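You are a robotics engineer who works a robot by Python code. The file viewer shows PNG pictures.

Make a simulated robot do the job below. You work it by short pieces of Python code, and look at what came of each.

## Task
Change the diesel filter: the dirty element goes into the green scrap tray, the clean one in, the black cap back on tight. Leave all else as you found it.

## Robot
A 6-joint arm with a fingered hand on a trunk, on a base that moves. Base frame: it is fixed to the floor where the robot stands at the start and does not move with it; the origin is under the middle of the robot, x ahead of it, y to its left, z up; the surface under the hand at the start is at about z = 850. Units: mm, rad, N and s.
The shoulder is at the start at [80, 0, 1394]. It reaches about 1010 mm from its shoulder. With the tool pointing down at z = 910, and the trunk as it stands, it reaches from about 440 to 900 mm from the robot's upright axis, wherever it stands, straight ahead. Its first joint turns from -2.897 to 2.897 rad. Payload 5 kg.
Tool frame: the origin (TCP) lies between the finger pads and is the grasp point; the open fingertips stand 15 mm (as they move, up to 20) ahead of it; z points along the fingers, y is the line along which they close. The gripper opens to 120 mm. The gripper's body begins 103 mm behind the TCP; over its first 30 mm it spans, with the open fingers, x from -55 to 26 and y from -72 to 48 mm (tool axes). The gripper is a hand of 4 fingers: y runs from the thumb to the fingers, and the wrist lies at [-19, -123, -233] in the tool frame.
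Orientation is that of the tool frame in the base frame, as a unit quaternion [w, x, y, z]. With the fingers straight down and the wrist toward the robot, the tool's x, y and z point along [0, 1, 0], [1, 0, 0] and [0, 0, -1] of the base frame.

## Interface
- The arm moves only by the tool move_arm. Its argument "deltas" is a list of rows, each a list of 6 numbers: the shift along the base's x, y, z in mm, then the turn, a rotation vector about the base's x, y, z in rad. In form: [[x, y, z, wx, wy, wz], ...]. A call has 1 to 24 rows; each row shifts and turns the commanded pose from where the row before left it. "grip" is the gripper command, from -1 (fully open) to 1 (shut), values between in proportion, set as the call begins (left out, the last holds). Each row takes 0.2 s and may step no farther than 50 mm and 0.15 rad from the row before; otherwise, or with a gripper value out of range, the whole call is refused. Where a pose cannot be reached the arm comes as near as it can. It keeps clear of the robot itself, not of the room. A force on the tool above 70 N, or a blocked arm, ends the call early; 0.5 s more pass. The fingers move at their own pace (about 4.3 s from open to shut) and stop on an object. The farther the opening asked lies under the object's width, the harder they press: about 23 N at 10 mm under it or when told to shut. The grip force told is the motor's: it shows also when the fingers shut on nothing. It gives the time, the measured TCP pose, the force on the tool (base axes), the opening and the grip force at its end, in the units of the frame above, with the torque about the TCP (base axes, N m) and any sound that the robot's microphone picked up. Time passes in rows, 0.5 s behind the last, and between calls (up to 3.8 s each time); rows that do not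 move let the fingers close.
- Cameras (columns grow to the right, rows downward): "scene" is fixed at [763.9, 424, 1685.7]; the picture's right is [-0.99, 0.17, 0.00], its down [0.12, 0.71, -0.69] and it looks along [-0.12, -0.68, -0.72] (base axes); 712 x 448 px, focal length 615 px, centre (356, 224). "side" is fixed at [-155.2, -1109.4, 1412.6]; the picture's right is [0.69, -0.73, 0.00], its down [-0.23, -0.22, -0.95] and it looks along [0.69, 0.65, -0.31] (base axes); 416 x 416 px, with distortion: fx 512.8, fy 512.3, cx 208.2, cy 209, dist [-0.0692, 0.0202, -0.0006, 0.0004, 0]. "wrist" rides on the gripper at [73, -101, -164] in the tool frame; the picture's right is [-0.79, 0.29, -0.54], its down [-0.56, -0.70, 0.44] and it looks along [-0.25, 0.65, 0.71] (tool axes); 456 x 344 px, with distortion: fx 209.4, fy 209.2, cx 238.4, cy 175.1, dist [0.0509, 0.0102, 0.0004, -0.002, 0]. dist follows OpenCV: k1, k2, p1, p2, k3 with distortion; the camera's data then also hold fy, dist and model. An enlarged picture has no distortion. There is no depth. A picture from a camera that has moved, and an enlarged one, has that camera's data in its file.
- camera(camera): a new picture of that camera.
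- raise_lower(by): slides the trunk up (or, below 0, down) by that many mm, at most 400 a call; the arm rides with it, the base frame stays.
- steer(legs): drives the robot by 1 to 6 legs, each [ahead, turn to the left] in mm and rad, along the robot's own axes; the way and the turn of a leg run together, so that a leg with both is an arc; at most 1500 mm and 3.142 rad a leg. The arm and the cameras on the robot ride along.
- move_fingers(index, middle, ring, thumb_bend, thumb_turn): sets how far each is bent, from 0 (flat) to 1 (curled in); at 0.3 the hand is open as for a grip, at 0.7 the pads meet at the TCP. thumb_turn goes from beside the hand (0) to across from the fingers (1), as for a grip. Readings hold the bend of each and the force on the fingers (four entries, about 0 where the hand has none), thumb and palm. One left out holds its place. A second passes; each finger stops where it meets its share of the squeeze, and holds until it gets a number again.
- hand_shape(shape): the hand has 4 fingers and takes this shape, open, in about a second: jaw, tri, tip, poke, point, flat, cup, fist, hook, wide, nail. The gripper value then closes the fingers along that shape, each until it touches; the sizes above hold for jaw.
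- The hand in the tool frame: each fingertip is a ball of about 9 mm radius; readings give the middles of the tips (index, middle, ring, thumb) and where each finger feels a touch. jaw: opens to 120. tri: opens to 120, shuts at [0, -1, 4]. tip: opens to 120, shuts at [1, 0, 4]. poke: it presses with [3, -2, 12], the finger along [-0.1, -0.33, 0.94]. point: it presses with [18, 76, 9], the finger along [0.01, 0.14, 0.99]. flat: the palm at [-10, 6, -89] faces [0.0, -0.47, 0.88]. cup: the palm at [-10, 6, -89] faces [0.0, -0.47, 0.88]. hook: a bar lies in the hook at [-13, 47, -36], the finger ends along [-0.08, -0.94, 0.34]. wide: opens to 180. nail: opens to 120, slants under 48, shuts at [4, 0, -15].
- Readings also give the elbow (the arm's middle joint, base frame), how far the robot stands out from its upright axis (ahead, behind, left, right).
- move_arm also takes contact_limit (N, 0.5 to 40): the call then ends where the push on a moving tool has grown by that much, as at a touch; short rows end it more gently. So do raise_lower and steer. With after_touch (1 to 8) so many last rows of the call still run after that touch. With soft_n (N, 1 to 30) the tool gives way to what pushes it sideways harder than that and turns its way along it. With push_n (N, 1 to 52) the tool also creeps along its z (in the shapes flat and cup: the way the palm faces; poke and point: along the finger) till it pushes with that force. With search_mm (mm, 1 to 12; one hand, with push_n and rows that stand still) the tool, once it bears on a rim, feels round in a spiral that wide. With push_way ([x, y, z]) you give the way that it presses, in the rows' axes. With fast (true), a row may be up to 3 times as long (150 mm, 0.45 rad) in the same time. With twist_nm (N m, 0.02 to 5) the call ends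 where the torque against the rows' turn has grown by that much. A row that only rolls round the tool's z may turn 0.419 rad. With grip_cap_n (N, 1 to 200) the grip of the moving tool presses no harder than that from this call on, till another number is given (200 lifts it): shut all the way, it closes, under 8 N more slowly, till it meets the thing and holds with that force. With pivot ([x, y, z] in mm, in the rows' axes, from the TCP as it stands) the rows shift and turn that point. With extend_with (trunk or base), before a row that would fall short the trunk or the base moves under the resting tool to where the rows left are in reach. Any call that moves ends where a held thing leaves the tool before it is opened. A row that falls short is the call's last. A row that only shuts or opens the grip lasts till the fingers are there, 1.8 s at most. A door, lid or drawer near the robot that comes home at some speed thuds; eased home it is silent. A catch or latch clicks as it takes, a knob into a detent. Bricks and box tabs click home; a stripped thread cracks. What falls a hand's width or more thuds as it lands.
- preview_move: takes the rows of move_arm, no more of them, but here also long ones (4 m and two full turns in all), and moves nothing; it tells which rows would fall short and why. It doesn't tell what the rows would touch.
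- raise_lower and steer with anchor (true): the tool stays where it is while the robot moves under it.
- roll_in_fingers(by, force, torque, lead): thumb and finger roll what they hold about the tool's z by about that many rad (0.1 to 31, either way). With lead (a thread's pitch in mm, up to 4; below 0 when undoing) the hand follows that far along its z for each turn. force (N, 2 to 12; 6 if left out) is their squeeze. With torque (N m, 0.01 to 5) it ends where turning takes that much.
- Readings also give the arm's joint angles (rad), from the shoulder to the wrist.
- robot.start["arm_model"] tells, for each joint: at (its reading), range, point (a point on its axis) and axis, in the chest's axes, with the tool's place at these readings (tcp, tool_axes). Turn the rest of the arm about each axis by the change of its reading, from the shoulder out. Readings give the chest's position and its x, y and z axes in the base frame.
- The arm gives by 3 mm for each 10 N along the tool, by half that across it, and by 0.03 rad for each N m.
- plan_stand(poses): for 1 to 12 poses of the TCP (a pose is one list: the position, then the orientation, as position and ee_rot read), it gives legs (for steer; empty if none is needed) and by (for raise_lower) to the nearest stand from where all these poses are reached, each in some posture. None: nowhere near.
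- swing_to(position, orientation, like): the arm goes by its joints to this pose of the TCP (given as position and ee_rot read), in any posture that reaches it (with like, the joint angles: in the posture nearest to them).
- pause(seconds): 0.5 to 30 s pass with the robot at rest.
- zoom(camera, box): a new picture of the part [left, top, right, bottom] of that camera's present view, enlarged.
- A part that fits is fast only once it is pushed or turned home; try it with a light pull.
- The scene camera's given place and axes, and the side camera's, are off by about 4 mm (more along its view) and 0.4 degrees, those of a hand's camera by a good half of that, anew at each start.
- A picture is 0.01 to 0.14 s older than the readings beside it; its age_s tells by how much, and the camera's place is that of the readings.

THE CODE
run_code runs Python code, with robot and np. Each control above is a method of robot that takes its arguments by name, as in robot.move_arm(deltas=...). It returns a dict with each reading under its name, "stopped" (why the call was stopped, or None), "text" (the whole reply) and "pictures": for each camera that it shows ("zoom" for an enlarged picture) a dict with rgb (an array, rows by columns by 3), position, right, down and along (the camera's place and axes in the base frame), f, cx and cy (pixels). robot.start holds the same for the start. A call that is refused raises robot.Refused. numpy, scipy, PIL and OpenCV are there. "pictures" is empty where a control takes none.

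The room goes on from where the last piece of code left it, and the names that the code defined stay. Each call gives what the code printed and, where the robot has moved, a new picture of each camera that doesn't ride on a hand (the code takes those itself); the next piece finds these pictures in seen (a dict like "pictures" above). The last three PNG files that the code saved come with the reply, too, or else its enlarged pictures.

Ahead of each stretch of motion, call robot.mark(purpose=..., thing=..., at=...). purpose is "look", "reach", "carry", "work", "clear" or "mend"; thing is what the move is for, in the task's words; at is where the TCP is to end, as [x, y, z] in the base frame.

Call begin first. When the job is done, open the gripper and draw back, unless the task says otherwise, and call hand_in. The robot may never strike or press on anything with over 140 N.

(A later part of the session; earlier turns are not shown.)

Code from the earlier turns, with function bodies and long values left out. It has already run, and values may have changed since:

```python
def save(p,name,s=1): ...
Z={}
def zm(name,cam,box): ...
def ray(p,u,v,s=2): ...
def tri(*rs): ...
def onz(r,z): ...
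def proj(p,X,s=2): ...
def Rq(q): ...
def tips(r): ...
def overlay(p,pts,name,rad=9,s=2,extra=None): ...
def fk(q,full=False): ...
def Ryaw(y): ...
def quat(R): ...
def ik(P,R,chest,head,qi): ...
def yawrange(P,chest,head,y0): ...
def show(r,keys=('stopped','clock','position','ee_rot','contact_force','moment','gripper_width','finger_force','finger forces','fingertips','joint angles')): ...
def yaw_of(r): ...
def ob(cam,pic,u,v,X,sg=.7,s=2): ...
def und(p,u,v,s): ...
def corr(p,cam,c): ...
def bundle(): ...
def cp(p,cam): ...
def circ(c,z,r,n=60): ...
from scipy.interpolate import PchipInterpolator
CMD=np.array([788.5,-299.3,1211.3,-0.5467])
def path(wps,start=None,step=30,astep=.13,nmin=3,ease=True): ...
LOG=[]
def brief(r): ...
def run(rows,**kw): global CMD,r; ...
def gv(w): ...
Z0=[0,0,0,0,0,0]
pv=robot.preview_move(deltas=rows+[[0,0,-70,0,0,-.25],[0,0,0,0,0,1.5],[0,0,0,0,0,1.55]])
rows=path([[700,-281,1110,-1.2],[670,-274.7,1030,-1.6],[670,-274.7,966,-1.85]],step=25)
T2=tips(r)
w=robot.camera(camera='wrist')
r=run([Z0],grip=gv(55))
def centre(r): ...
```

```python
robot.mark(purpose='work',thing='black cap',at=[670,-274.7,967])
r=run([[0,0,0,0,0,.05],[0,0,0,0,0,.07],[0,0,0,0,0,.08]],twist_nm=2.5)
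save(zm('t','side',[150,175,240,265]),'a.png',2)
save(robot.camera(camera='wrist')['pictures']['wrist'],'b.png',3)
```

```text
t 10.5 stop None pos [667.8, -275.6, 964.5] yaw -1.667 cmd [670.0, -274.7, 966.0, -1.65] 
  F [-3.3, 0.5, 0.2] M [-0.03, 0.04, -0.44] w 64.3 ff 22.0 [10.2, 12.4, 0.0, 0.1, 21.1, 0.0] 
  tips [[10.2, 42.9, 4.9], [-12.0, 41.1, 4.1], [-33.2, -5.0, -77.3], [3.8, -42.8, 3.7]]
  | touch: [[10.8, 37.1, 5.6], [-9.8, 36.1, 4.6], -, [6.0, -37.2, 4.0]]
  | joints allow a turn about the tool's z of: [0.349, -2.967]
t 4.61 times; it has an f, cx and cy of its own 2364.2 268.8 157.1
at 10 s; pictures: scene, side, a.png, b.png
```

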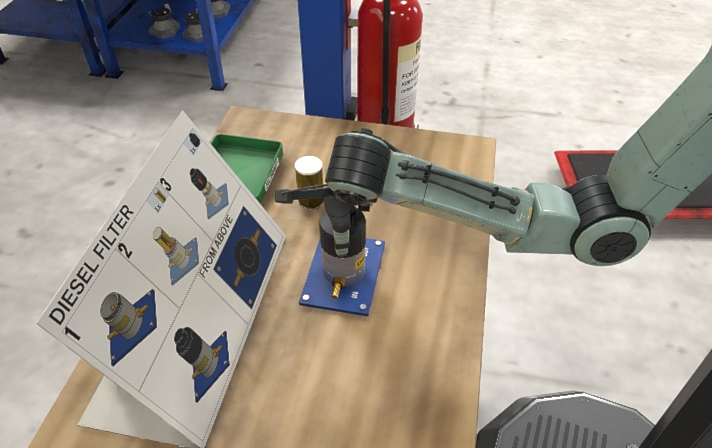

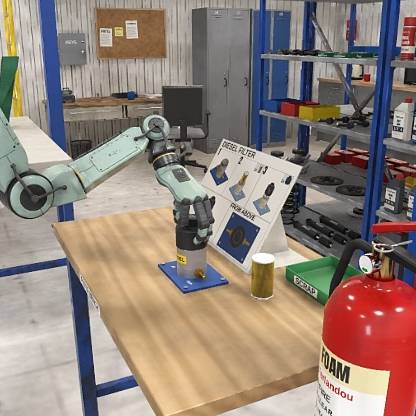

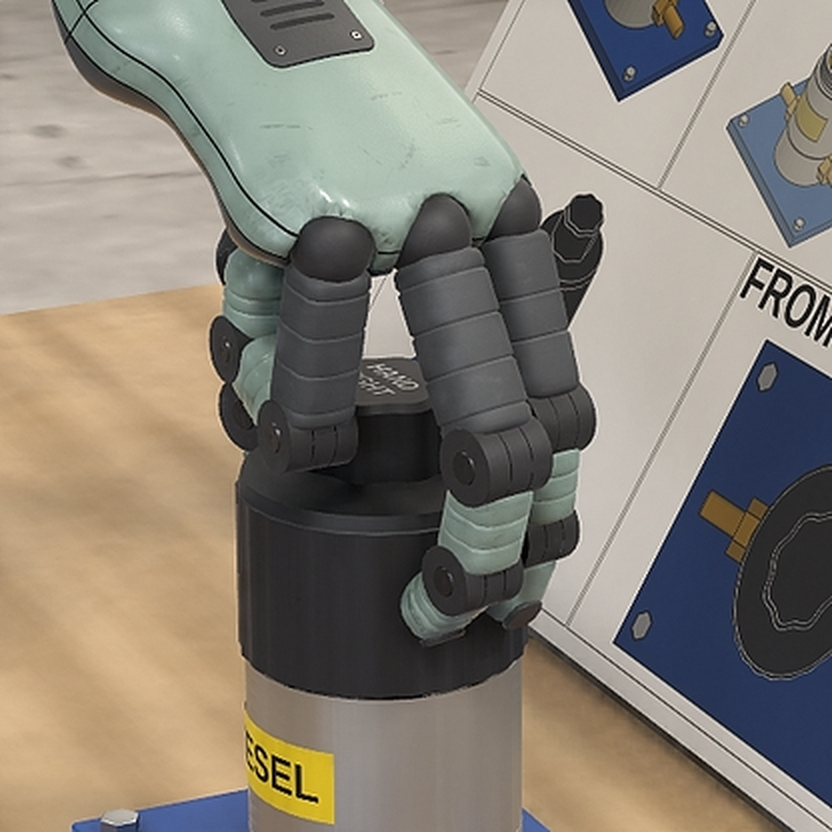

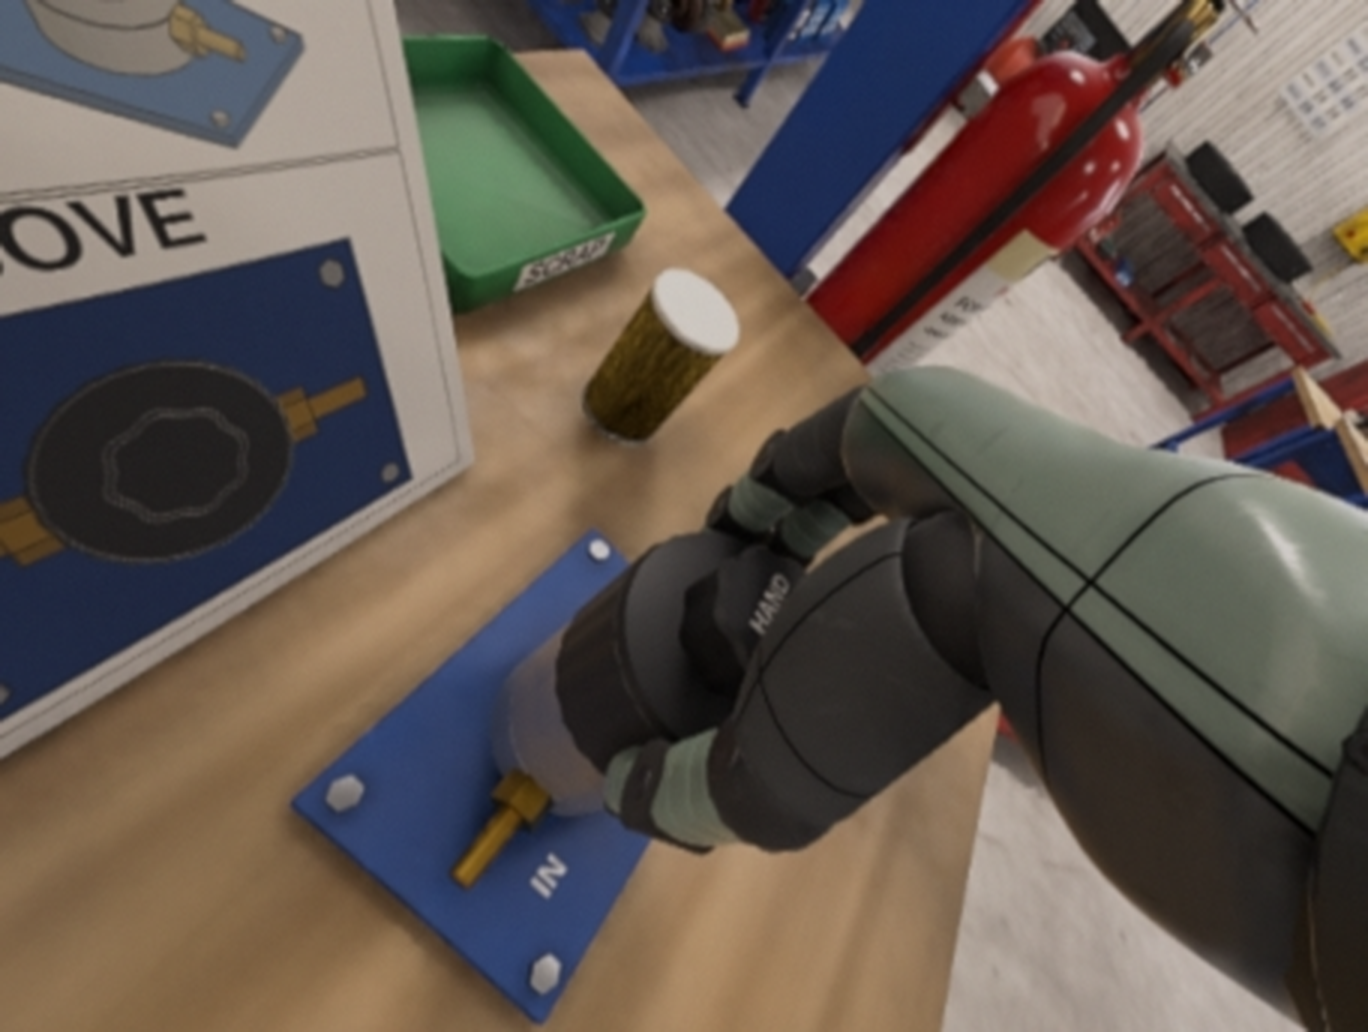

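```python
r=run([[0,0,.05,0,0,.125]]*4,twist_nm=1.5)
if abs(r['moment'][2])<0.35 and not r['stopped']:
    r=run(path([[670,-274.7,967.5,1.2]],astep=.14),twist_nm=1.0)
save(zm('t','side',[150,175,240,265]),'a.png',2)
save(zm('t2','scene',[280,180,410,280]),'b.png',2)
```

```text
t 12.2 stop None pos [671.3, -275.3, 965.2] yaw -1.148 cmd [670.0, -274.7, 966.2, -1.15] 
  F [0.6, -0.2, -2.3] M [-0.01, 0.0, 0.09] w 64.2 ff 21.5 [8.9, 12.2, 0.1, 0.1, 20.4, 0.0] 
  tips [[12.0, 42.1, 5.3], [-10.3, 41.6, 4.8], [-33.2, -5.0, -77.3], [-1.8, -43.6, 4.3]]
  | touch: [[10.0, 35.7, 5.3], [-8.7, 36.4, 5.6], -, [0.5, -37.0, 4.6]]
  | joints allow a turn about the tool's z of: [0.698, -2.443]
t 16.3 stop None pos [671.3, -276.5, 966.9] yaw 1.203 cmd [670.0, -274.7, 967.5, 1.2] 
  F [-0.9, -2.2, -4.2] M [-0.06, -0.02, -0.11] w 64.6 ff 21.3 [7.7, 10.4, 0.0, 0.0, 20.2, 0.0] 
  tips [[10.9, 42.3, 4.8], [-12.5, 41.1, 4.4], [-33.2, -5.0, -77.3], [0.8, -43.9, 3.6]]
  | touch: [[10.3, 36.0, 5.0], [-10.3, 36.0, 5.4], -, [1.8, -37.2, 4.3]]
  | joints allow a turn about the tool's z of: [3.142, 0.0]
t 4.61 times; it has an f, cx and cy of its own 2364.2 268.8 157.1
t2 4.48 times; it has an f, cx and cy of its own 2757.1 405.3 197.1
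at 16 s; pictures: scene, side, a.png, b.png
```

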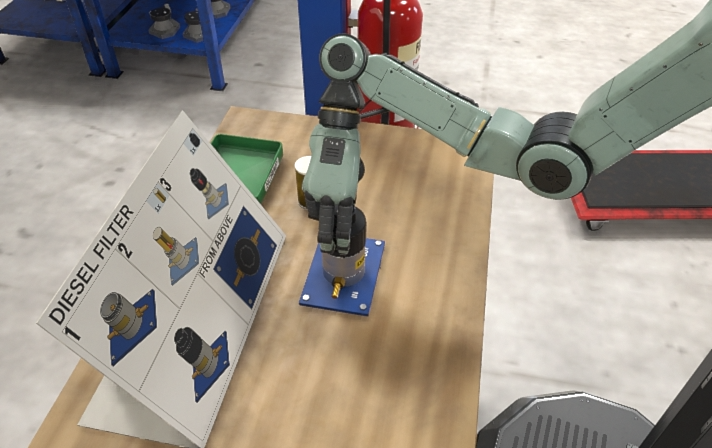

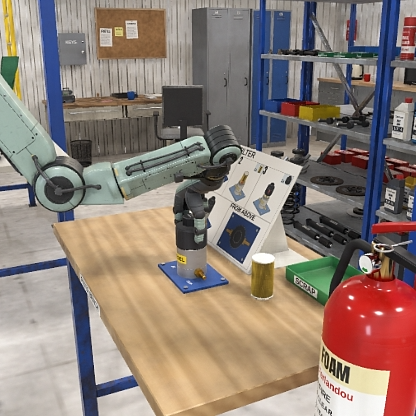

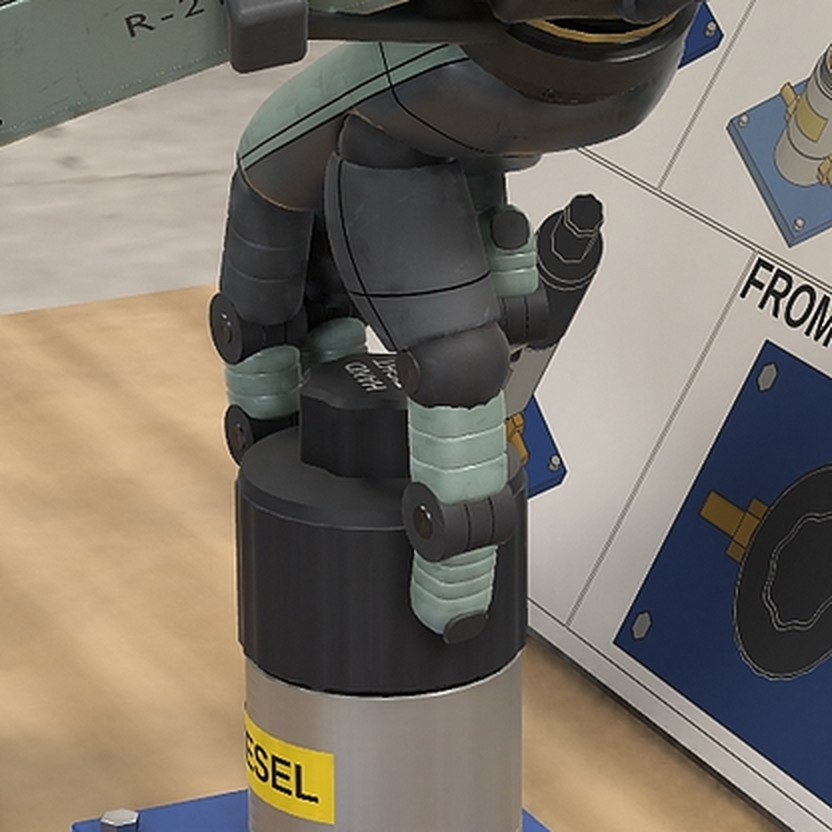

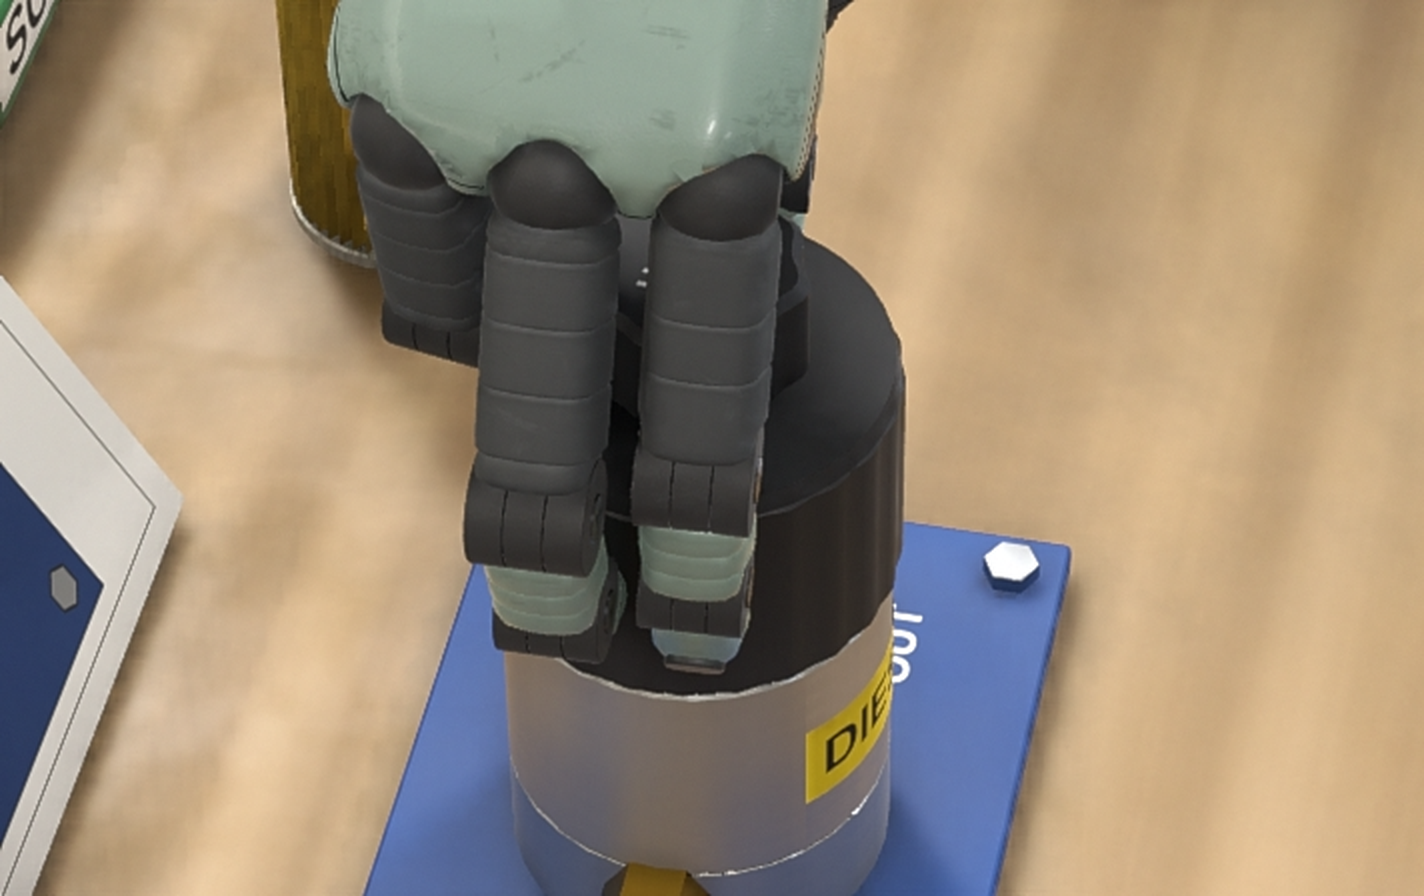

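```python
def roll(a,step=.3):
    n=int(np.ceil(abs(a)/step))+1;w=np.ones(n);w[0]=w[-1]=.5
    return [[0,0,0,0,0,float(a*x/w.sum())] for x in w]
robot.mark(purpose='work',thing='black cap',at=[670,-274.7,969])
r=run([Z0]+roll(-3.05),grip=gv(94))
r=run([Z0],grip=gv(55));print(centre(r))
r=run(path([[670,-274.7,968.9,-0.9],[670,-274.7,970.2,1.2]],astep=.14),twist_nm=1.0)
save(zm('t','side',[150,175,240,265]),'a.png',2)
save(zm('t2','scene',[280,180,410,280]),'b.png',2)
```

```text
t 21.4 stop None pos [670.9, -276.3, 967.3] yaw -1.852 cmd [670.0, -274.7, 967.5, -1.85] 
  F [0.4, 0.3, 0.6] M [-0.01, 0.0, 0.0] w 95.9 ff 0.0 [0.0, 0.0, 0.1, 0.1, 0.0, 0.1] 
  tips [[10.8, 56.2, 5.1], [-12.3, 55.1, 4.9], [-33.4, -8.3, -66.2], [-0.1, -57.8, 3.3]]
  | joints allow a turn about the tool's z of: [0.0, -3.142]
t 23.4 stop None pos [670.0, -274.8, 966.0] yaw -1.850 cmd [670.0, -274.7, 967.5, -1.85] 
  F [-1.0, -0.6, -0.2] M [0.03, 0.0, 0.04] w 64.5 ff 22.7 [9.6, 10.8, 0.1, 0.1, 21.8, 0.1] 
  tips [[11.1, 42.3, 4.6], [-13.0, 41.5, 5.1], [-32.5, -5.6, -77.6], [0.3, -43.2, 4.2]]
  | mean force: [-0.38, -0.01, 0.13]
  | touch: [[10.3, 36.3, 5.5], [-8.8, 35.8, 4.6], -, [1.2, -37.0, 4.7]]
  | joints allow a turn about the tool's z of: [0.0, -3.142]
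(array([0.4337, 0.2152]), np.float64(43.415419339282145), array([ 670.3577, -275.1263,  965.9995]))
t 28.4 stop None pos [670.3, -275.0, 968.8] yaw 1.201 cmd [670.0, -274.7, 970.2, 1.2] 
  F [0.0, 0.5, -3.6] M [0.01, -0.02, -0.06] w 63.9 ff 20.9 [8.4, 10.9, 0.0, 0.1, 19.7, 0.0] 
  tips [[11.1, 42.3, 4.6], [-11.5, 40.7, 5.3], [-32.9, -4.7, -78.0], [0.3, -43.2, 4.2]]
  | touch: [[10.9, 36.8, 4.7], [-9.0, 36.3, 4.7], -, [1.6, -37.0, 3.3]]
  | joints allow a turn about the tool's z of: [3.142, 0.0]
t 4.61 times; it has an f, cx and cy of its own 2364.2 268.8 157.1
t2 4.48 times; it has an f, cx and cy of its own 2757.1 405.3 197.1
at 28 s; pictures: scene, side, a.png, b.png
```

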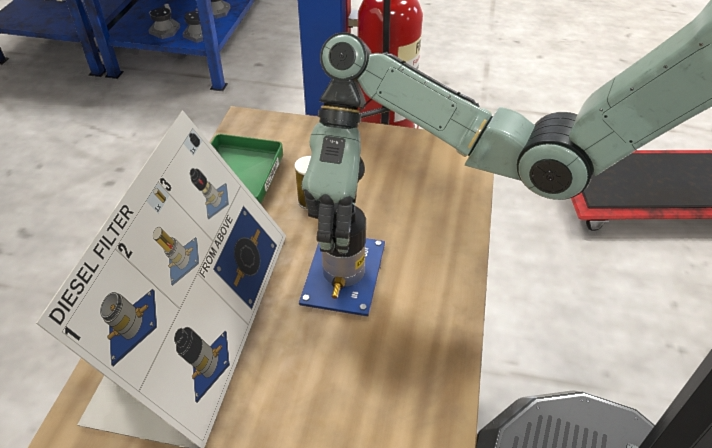

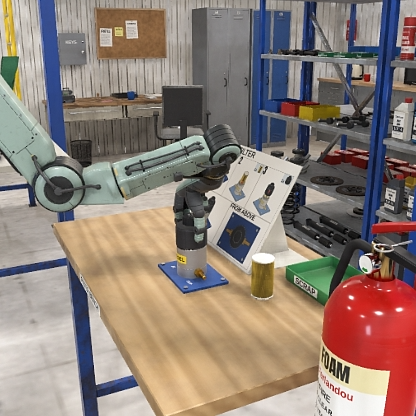

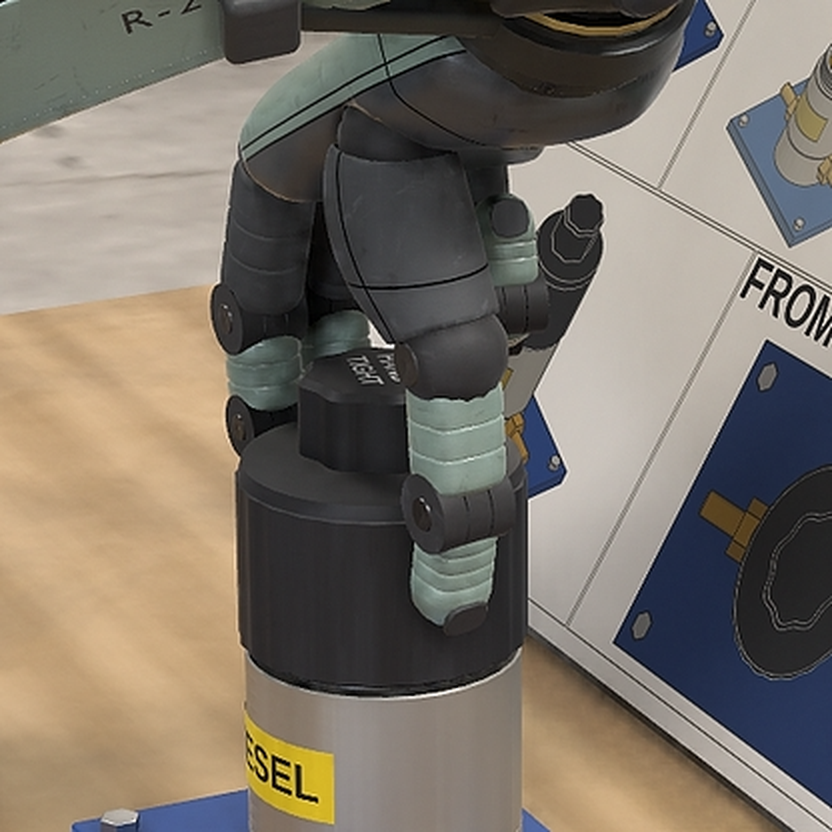

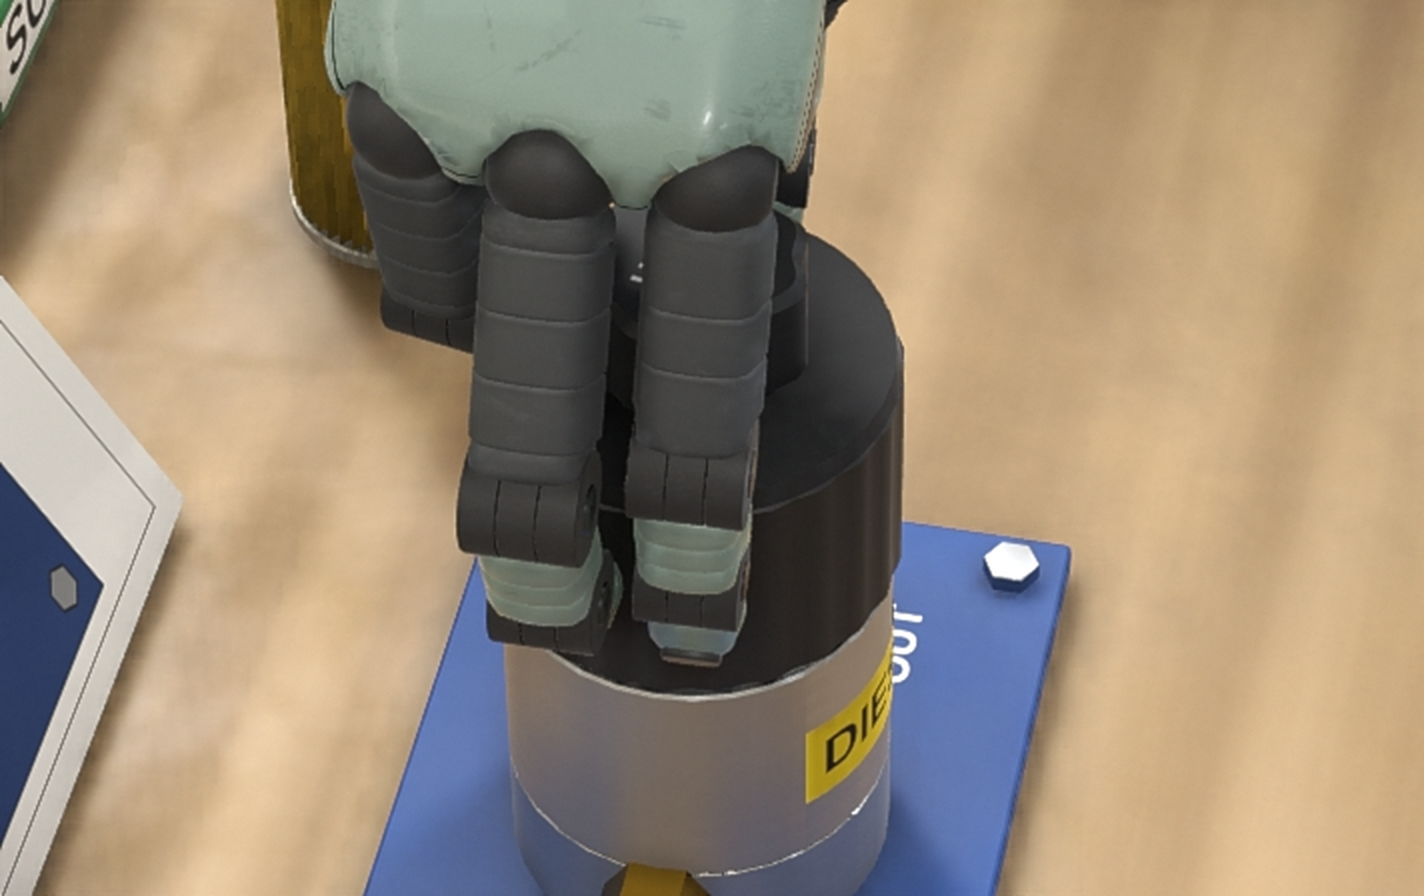

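```python
r=robot.pause(seconds=0.5);print(r.get('mean force'),r['contact_force'])
fz=(r.get('mean force') or r['contact_force'])[2]
if fz<-2.5:
    robot.mark(purpose='work',thing='black cap',at=[670,-274.7,972])
    rows=roll(-3.05)
    for x in rows: x[2]=-1.0/len(rows)
    r=run([Z0]+rows,grip=gv(92))
    r=run([Z0],grip=gv(55));print(centre(r))
    r=run(path([[670,-274.7,970.7,-1.3],[670,-274.7,971.7,-0.1]],astep=.14)+[Z0,Z0],twist_nm=1.0)
save(zm('t','side',[150,175,240,265]),'a.png',2)
```

```text
[0.91, 0.33, -3.57] [0.7, -0.7, -4.3]
t 33.0 stop None pos [669.7, -276.0, 970.4] yaw -1.858 cmd [670.0, -274.7, 969.2, -1.85] 
  F [0.6, 0.6, 0.0] M [-0.03, -0.01, -0.03] w 93.7 ff 0.0 [0.0, 0.0, 0.0, 0.0, 0.0, 0.0] 
  tips [[10.9, 55.0, 4.1], [-10.3, 54.9, 4.3], [-33.2, -8.0, -66.6], [1.1, -56.2, 3.5]]
  | joints allow a turn about the tool's z of: [0.0, -3.142]
t 34.5 stop None pos [669.3, -276.4, 970.2] yaw -1.854 cmd [670.0, -274.7, 969.2, -1.85] 
  F [-1.5, -0.8, 0.1] M [0.02, -0.03, -0.02] w 65.9 ff 23.0 [10.8, 11.7, 0.0, 0.1, 21.9, 0.0] 
  tips [[12.4, 43.3, 4.9], [-10.8, 42.9, 5.1], [-32.8, -8.3, -72.9], [0.4, -44.0, 3.8]]
  | mean force: [-0.22, -0.49, 0.13]
  | touch: [[10.3, 36.7, 5.1], [-9.1, 37.0, 4.2], -, [1.0, -36.9, 3.7]]
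  | joints allow a turn about the tool's z of: [0.0, -3.142]
(array([1.5376, 0.3184]), np.float64(44.332967550071125), array([ 670.6876, -277.135 ,  970.1981]))
t 37.8 stop None pos [670.4, -275.9, 970.8] yaw -0.100 cmd [670.0, -274.7, 971.7, -0.1] 
  F [-1.3, -0.1, -0.3] M [0.01, -0.04, -0.02] w 64.4 ff 22.5 [10.2, 11.1, 0.1, 0.0, 21.6, 0.0] 
  tips [[10.5, 41.5, 5.2], [-10.8, 43.0, 5.2], [-33.7, -5.5, -77.5], [-0.8, -43.8, 3.4]]
  | mean force: [-0.01, -0.55, -0.79]
  | touch: [[10.2, 36.2, 4.4], [-10.1, 35.4, 4.7], -, [-1.7, -36.7, 3.3]]
  | joints allow a turn about the tool's z of: [1.745, -1.396]
t 4.61 times; it has an f, cx and cy of its own 2364.2 268.8 157.1
at 38 s; pictures: scene, side, a.png
```

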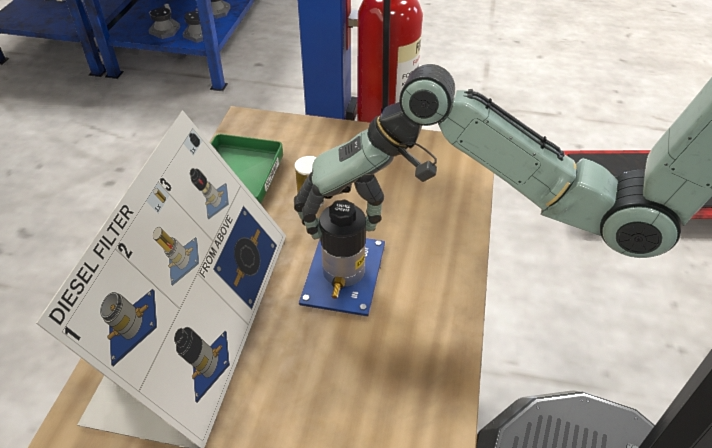

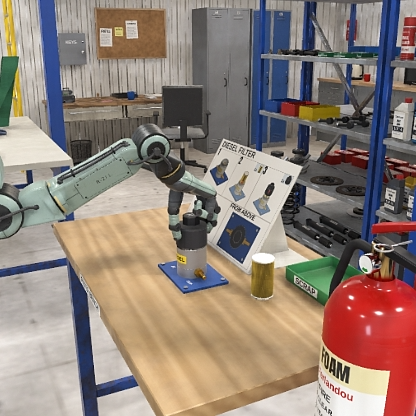

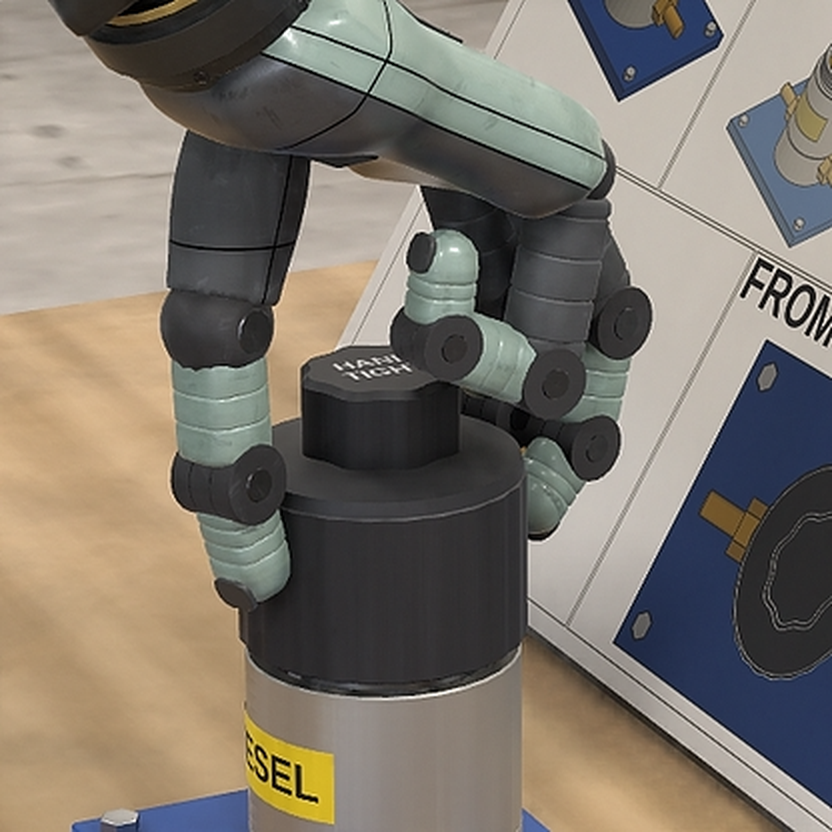

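```python
robot.mark(purpose='carry',thing='black cap',at=[670,-274.7,985])
r=run([[0,0,1.5,0,0,0]]*4+[[0,0,3,0,0,0]]*2,contact_limit=5)
save(zm('t','side',[150,175,240,265]),'a.png',2)
```

```text
t 39.1 stop stopped in row 4: the force on the tool changed by as much as was asked; the commanded pose now lies on the row's line, as far along as the tool got pos [670.2, -275.8, 970.9] yaw -0.102 cmd [670.2, -275.8, 970.9, -0.102] 
  F [0.5, -1.4, -1.0] M [0.0, -0.02, 0.03] w 64.9 ff 22.3 [10.2, 11.8, 0.1, 0.0, 21.2, 0.0] 
  tips [[10.5, 41.5, 5.2], [-10.8, 43.0, 5.2], [-33.7, -5.5, -77.5], [0.6, -43.6, 3.7]]
  | touch: [[9.7, 36.4, 4.9], [-10.5, 36.0, 5.1], -, [0.1, -37.1, 3.5]]
  | joints allow a turn about the tool's z of: [1.745, -1.396]
  | stopped in row 4: the force on the tool changed by as much as was asked; the commanded pose now lies on the row's line, as far along as the tool got
t 4.61 times; it has an f, cx and cy of its own 2364.2 268.8 157.1
at 39 s; pictures: scene, side, a.png
```

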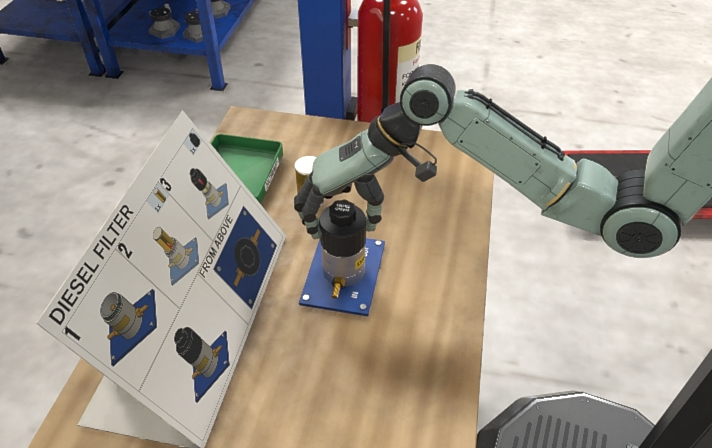

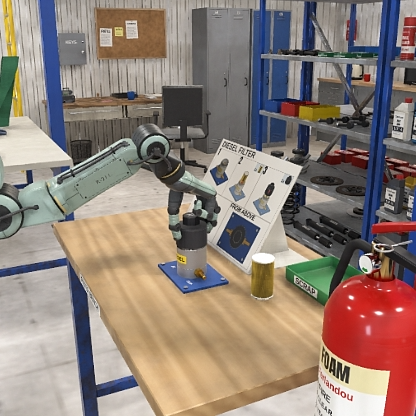

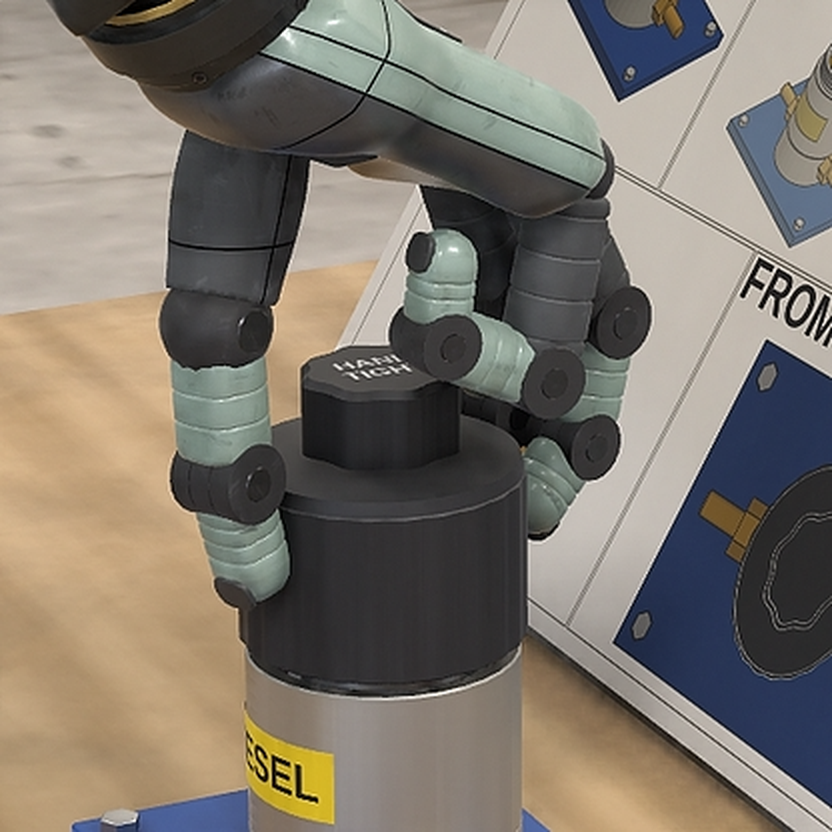

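```python
robot.mark(purpose='work',thing='black cap',at=[670.2,-275.5,974])
r=run(path([[670.2,-275.6,973,0.3],[670.2,-275.4,974.3,1.2]],astep=.14)+[Z0,Z0],twist_nm=1.0)
save(zm('t','side',[150,175,240,265]),'a.png',2)
```

```text
t 41.9 stop None pos [671.5, -275.1, 972.1] yaw 1.194 cmd [670.2, -275.4, 974.3, 1.2] 
  F [-0.7, 1.8, -11.3] M [0.01, -0.01, -0.03] w 64.8 ff 23.0 [10.9, 10.8, 0.1, 0.0, 21.5, 0.0] 
  tips [[10.5, 41.5, 5.2], [-10.8, 43.0, 5.2], [-33.7, -5.5, -77.5], [0.8, -43.7, 4.0]]
  | mean force: [-0.91, 0.27, -10.86]
  | touch: [[10.2, 36.4, 5.6], [-10.2, 35.7, 5.1], -, [1.3, -35.9, 4.0]]
  | joints allow a turn about the tool's z of: [3.142, 0.0]
t 4.61 times; it has an f, cx and cy of its own 2364.2 268.8 157.1
at 42 s; pictures: scene, side, a.png
```

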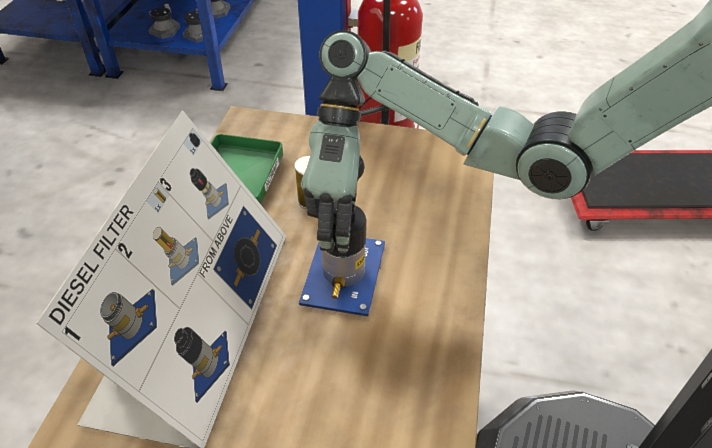

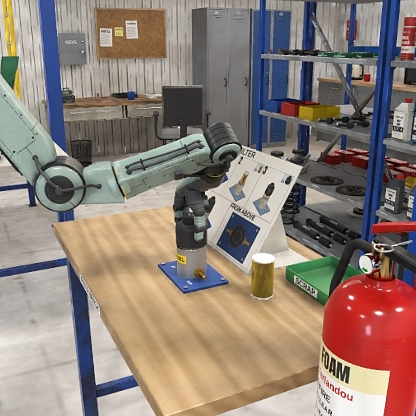

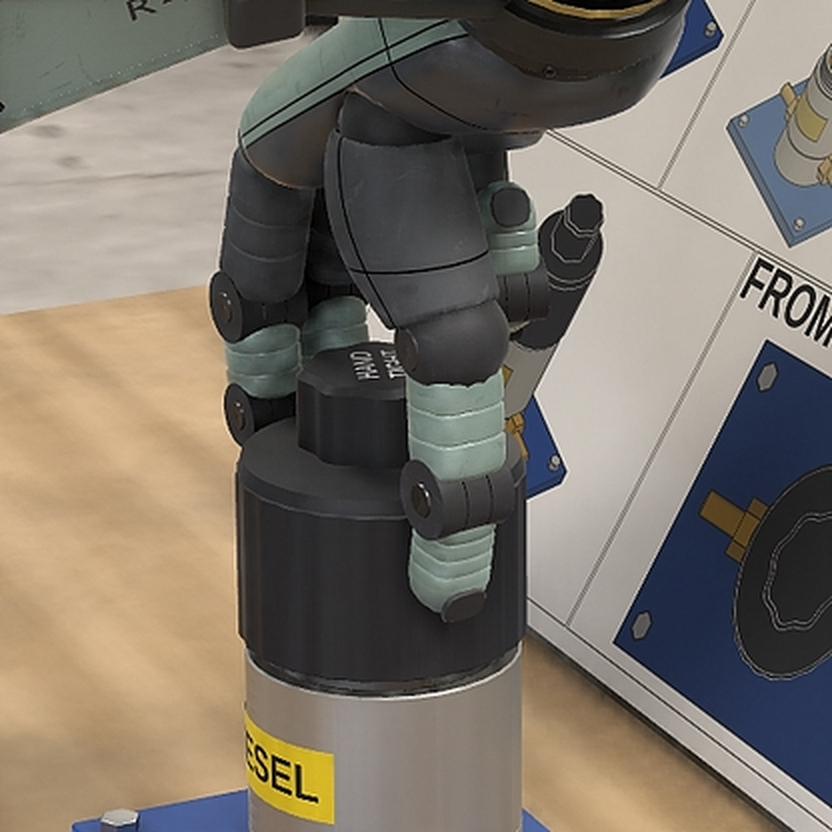

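```python
def back(a,dz=0,dxy=(0,0),w=92):
    rows=roll(a)
    for x in rows: x[2]=dz/len(rows);x[0]=dxy[0]/len(rows);x[1]=dxy[1]/len(rows)
    run([Z0]+rows,grip=gv(w))
    r=run([Z0],grip=gv(55));print(centre(r));return r
robot.mark(purpose='work',thing='black cap',at=[670.2,-275.4,973])
r=back(-3.05,dz=-4.3)
z=CMD[2]
r=run(path([[670.2,-275.4,z+1.5,-1.3],[670.2,-275.4,z+3.0,1.2]],astep=.145)+[Z0],twist_nm=1.0)
save(zm('t','side',[150,175,240,265]),'a.png',2)
```

```text
t 46.8 stop None pos [671.3, -276.1, 971.5] yaw -1.854 cmd [670.2, -275.4, 970.0, -1.85] 
  F [0.5, -0.7, -0.5] M [-0.02, -0.01, -0.01] w 94.5 ff 0.0 [0.1, 0.1, 0.1, 0.0, 0.0, 0.0] 
  tips [[11.2, 55.0, 5.6], [-10.7, 54.2, 5.3], [-32.6, -7.4, -65.6], [-0.1, -56.9, 4.0]]
  | joints allow a turn about the tool's z of: [0.0, -3.142]
t 48.3 stop None pos [671.5, -275.8, 971.3] yaw -1.850 cmd [670.2, -275.4, 970.0, -1.85] 
  F [0.8, -0.7, -0.5] M [0.07, -0.02, 0.04] w 65.7 ff 23.2 [9.8, 11.8, 0.1, 0.1, 21.9, 0.0] 
  tips [[10.7, 42.0, 4.7], [-11.8, 43.0, 5.4], [-33.0, -8.7, -71.4], [0.3, -43.1, 3.5]]
  | mean force: [0.03, -0.44, 0.16]
  | touch: [[8.6, 36.8, 4.8], [-10.6, 35.5, 4.8], -, [0.5, -35.8, 4.2]]
  | joints allow a turn about the tool's z of: [0.0, -3.142]
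(array([-2.4203,  0.4179]), np.float64(43.60287573063352), array([ 669.0582, -275.5353,  971.2902]))
t 53.2 stop None pos [670.3, -275.7, 973.0] yaw 1.197 cmd [670.2, -275.4, 973.0, 1.2] 
  F [-2.3, 0.3, -2.3] M [0.0, 0.01, -0.05] w 63.4 ff 20.7 [8.5, 11.0, 0.0, 0.0, 20.1, 0.0] 
  tips [[12.0, 42.1, 5.7], [-10.3, 41.7, 5.8], [-32.1, -4.0, -77.9], [1.1, -44.2, 4.3]]
  | touch: [[9.3, 35.6, 5.1], [-10.1, 34.7, 4.4], -, [0.7, -36.8, 3.2]]
  | joints allow a turn about the tool's z of: [3.142, 0.0]
t 4.61 times; it has an f, cx and cy of its own 2364.2 268.8 157.1
at 53 s; pictures: scene, side, a.png
```

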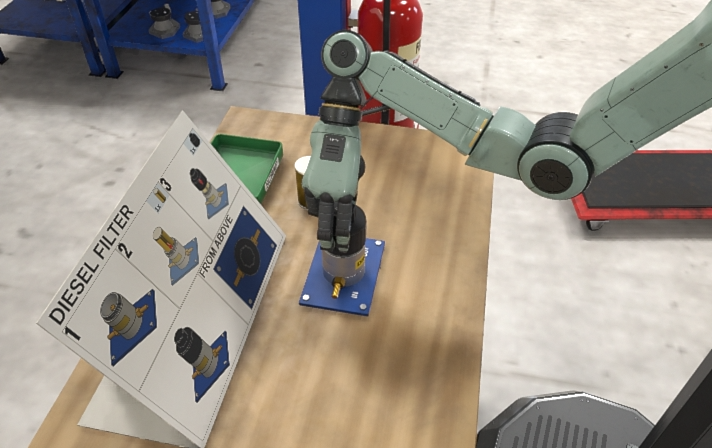

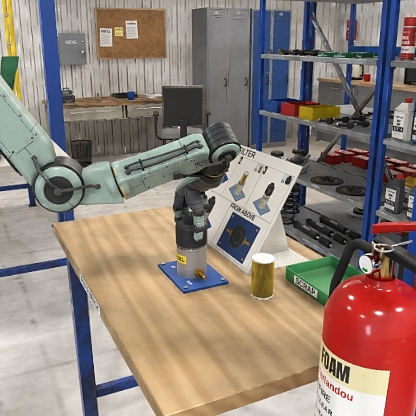

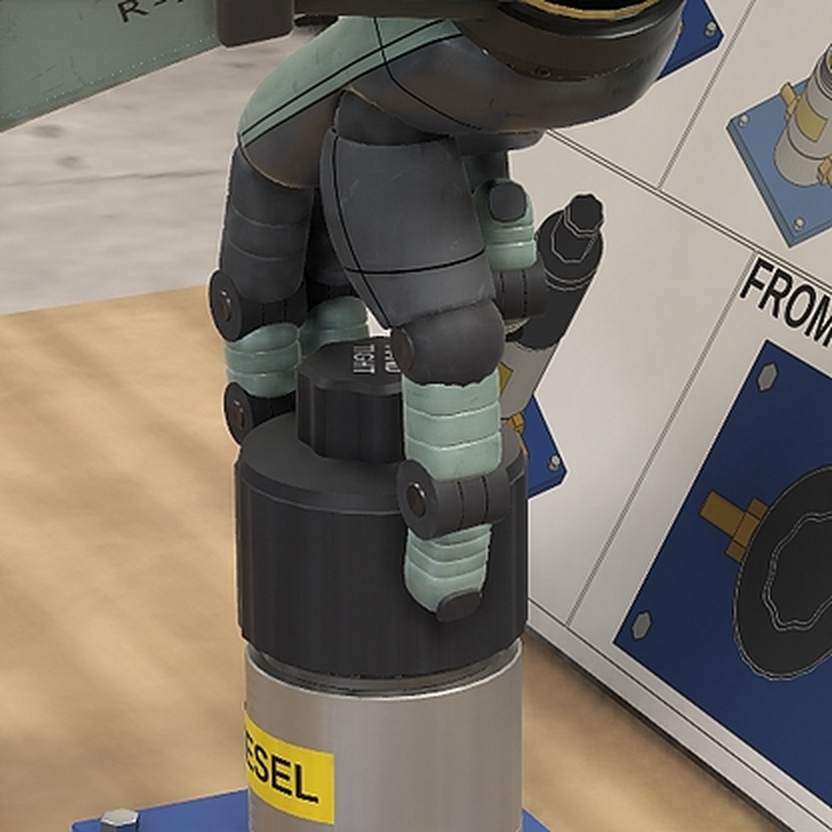

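```python
robot.mark(purpose='carry',thing='black cap',at=[670.2,-275.4,983])
r=run([[0,0,1.5,0,0,0]]*4+[[0,0,2,0,0,0]]*2,contact_limit=5)
save(zm('t','side',[150,175,240,265]),'a.png',2)
```

```text
t 54.4 stop stopped in row 3: the force on the tool changed by as much as was asked; the commanded pose now lies on the row's line, as far along as the tool got pos [670.1, -275.6, 973.0] yaw 1.196 cmd [670.1, -275.6, 973.0, 1.196] 
  F [-2.3, 0.1, -1.6] M [0.01, 0.03, -0.05] w 63.4 ff 20.3 [8.4, 11.2, 0.0, 0.1, 20.2, 0.1] 
  tips [[12.0, 42.1, 5.7], [-10.3, 41.7, 5.8], [-32.1, -4.0, -77.9], [1.1, -44.2, 4.3]]
  | touch: [[8.9, 36.3, 4.9], [-10.1, 34.3, 4.3], -, [0.1, -37.3, 4.4]]
  | joints allow a turn about the tool's z of: [3.142, 0.0]
  | stopped in row 3: the force on the tool changed by as much as was asked; the commanded pose now lies on the row's line, as far along as the tool got
t 4.61 times; it has an f, cx and cy of its own 2364.2 268.8 157.1
at 54 s; pictures: scene, side, a.png
```

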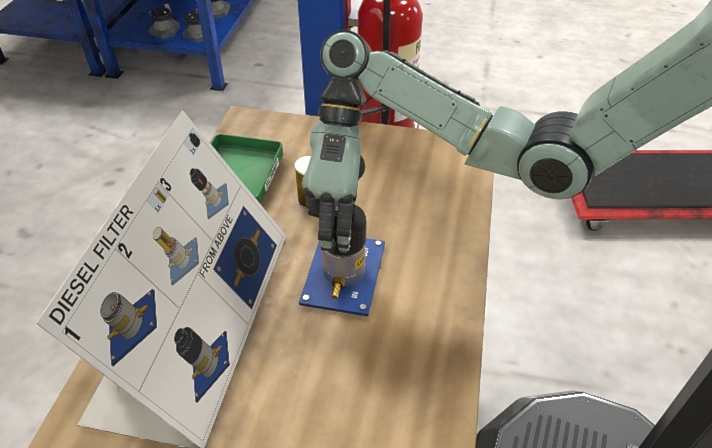

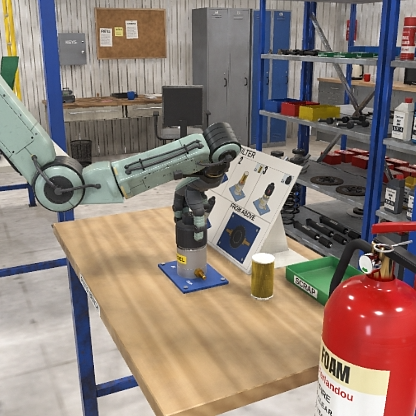

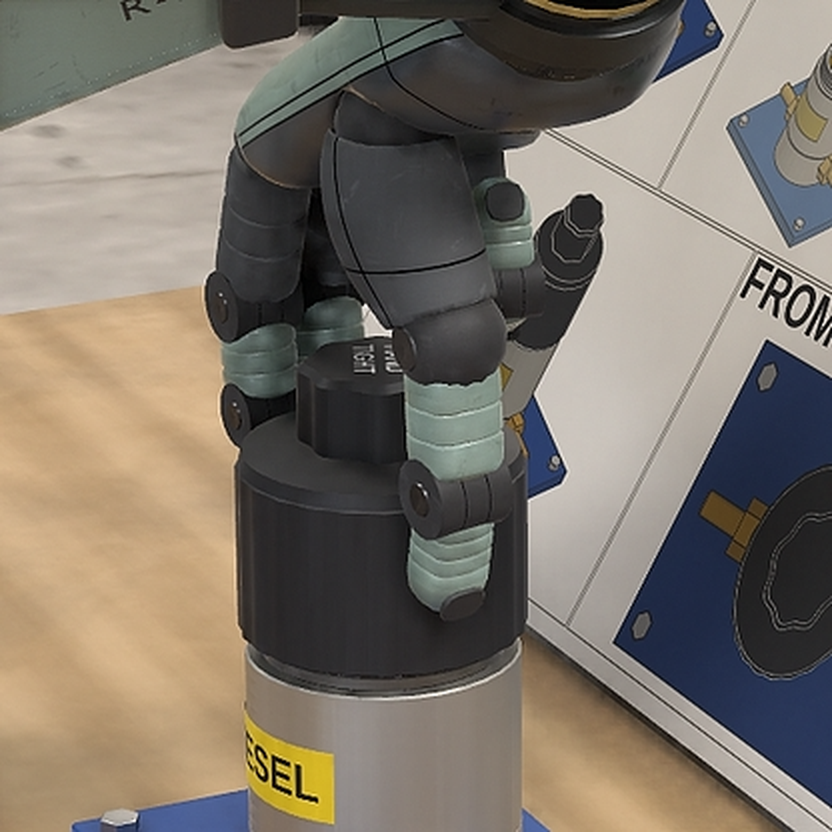

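```python
robot.mark(purpose='work',thing='black cap',at=[670.2,-275.5,976])
r=back(-3.045,dz=-1.5,w=90)
z=CMD[2]
r=run(path([[670.1,-275.6,z+2.5,-1.3],[670.1,-275.6,z+4.5,1.15]],astep=.145)+[Z0],twist_nm=1.0)
save(zm('t','side',[150,175,240,265]),'a.png',2)
```

```text
t 58.5 stop None pos [669.7, -275.4, 973.0] yaw -1.850 cmd [670.1, -275.6, 971.5, -1.849] 
  F [1.0, -0.2, -0.5] M [0.0, 0.01, -0.03] w 90.9 ff 0.1 [0.0, 0.0, 0.1, 0.0, 0.0, 0.0] 
  tips [[11.5, 54.0, 5.2], [-11.3, 53.5, 5.0], [-33.0, -9.4, -64.7], [0.3, -56.4, 3.1]]
  | joints allow a turn about the tool's z of: [0.0, -3.142]
t 60.0 stop None pos [669.8, -275.7, 972.8] yaw -1.848 cmd [670.1, -275.6, 971.5, -1.849] 
  F [-0.1, 0.0, 0.1] M [0.06, 0.01, -0.01] w 65.5 ff 22.6 [10.9, 11.5, 0.0, 0.0, 21.7, 0.0] 
  tips [[12.0, 41.8, 4.7], [-10.9, 41.9, 4.1], [-32.7, -7.5, -71.8], [1.1, -43.0, 3.8]]
  | mean force: [0.25, -0.09, 0.08]
  | touch: [[10.3, 36.2, 4.9], [-9.9, 35.9, 4.2], -, [-0.9, -36.7, 3.7]]
  | joints allow a turn about the tool's z of: [0.0, -3.142]
(array([0.3681, 0.1946]), np.float64(43.200807916341056), array([ 670.1008, -275.9879,  972.7986]))
t 64.8 stop None pos [670.0, -275.8, 974.8] yaw 1.152 cmd [670.1, -275.6, 976.0, 1.15] 
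  F [-2.5, -1.9, -7.3] M [-0.06, 0.0, 0.03] w 64.7 ff 22.2 [10.4, 10.0, 0.0, 0.1, 21.7, 0.1] 
  tips [[11.1, 41.5, 4.9], [-11.4, 41.4, 5.4], [-32.4, -5.3, -78.1], [1.1, -45.4, 4.5]]
  | touch: [[8.6, 34.7, 4.9], [-10.0, 34.5, 4.7], -, [-0.5, -38.1, 4.6]]
  | joints allow a turn about the tool's z of: [2.967, 0.0]
t 4.61 times; it has an f, cx and cy of its own 2364.2 268.8 157.1
at 65 s; pictures: scene, side, a.png
```

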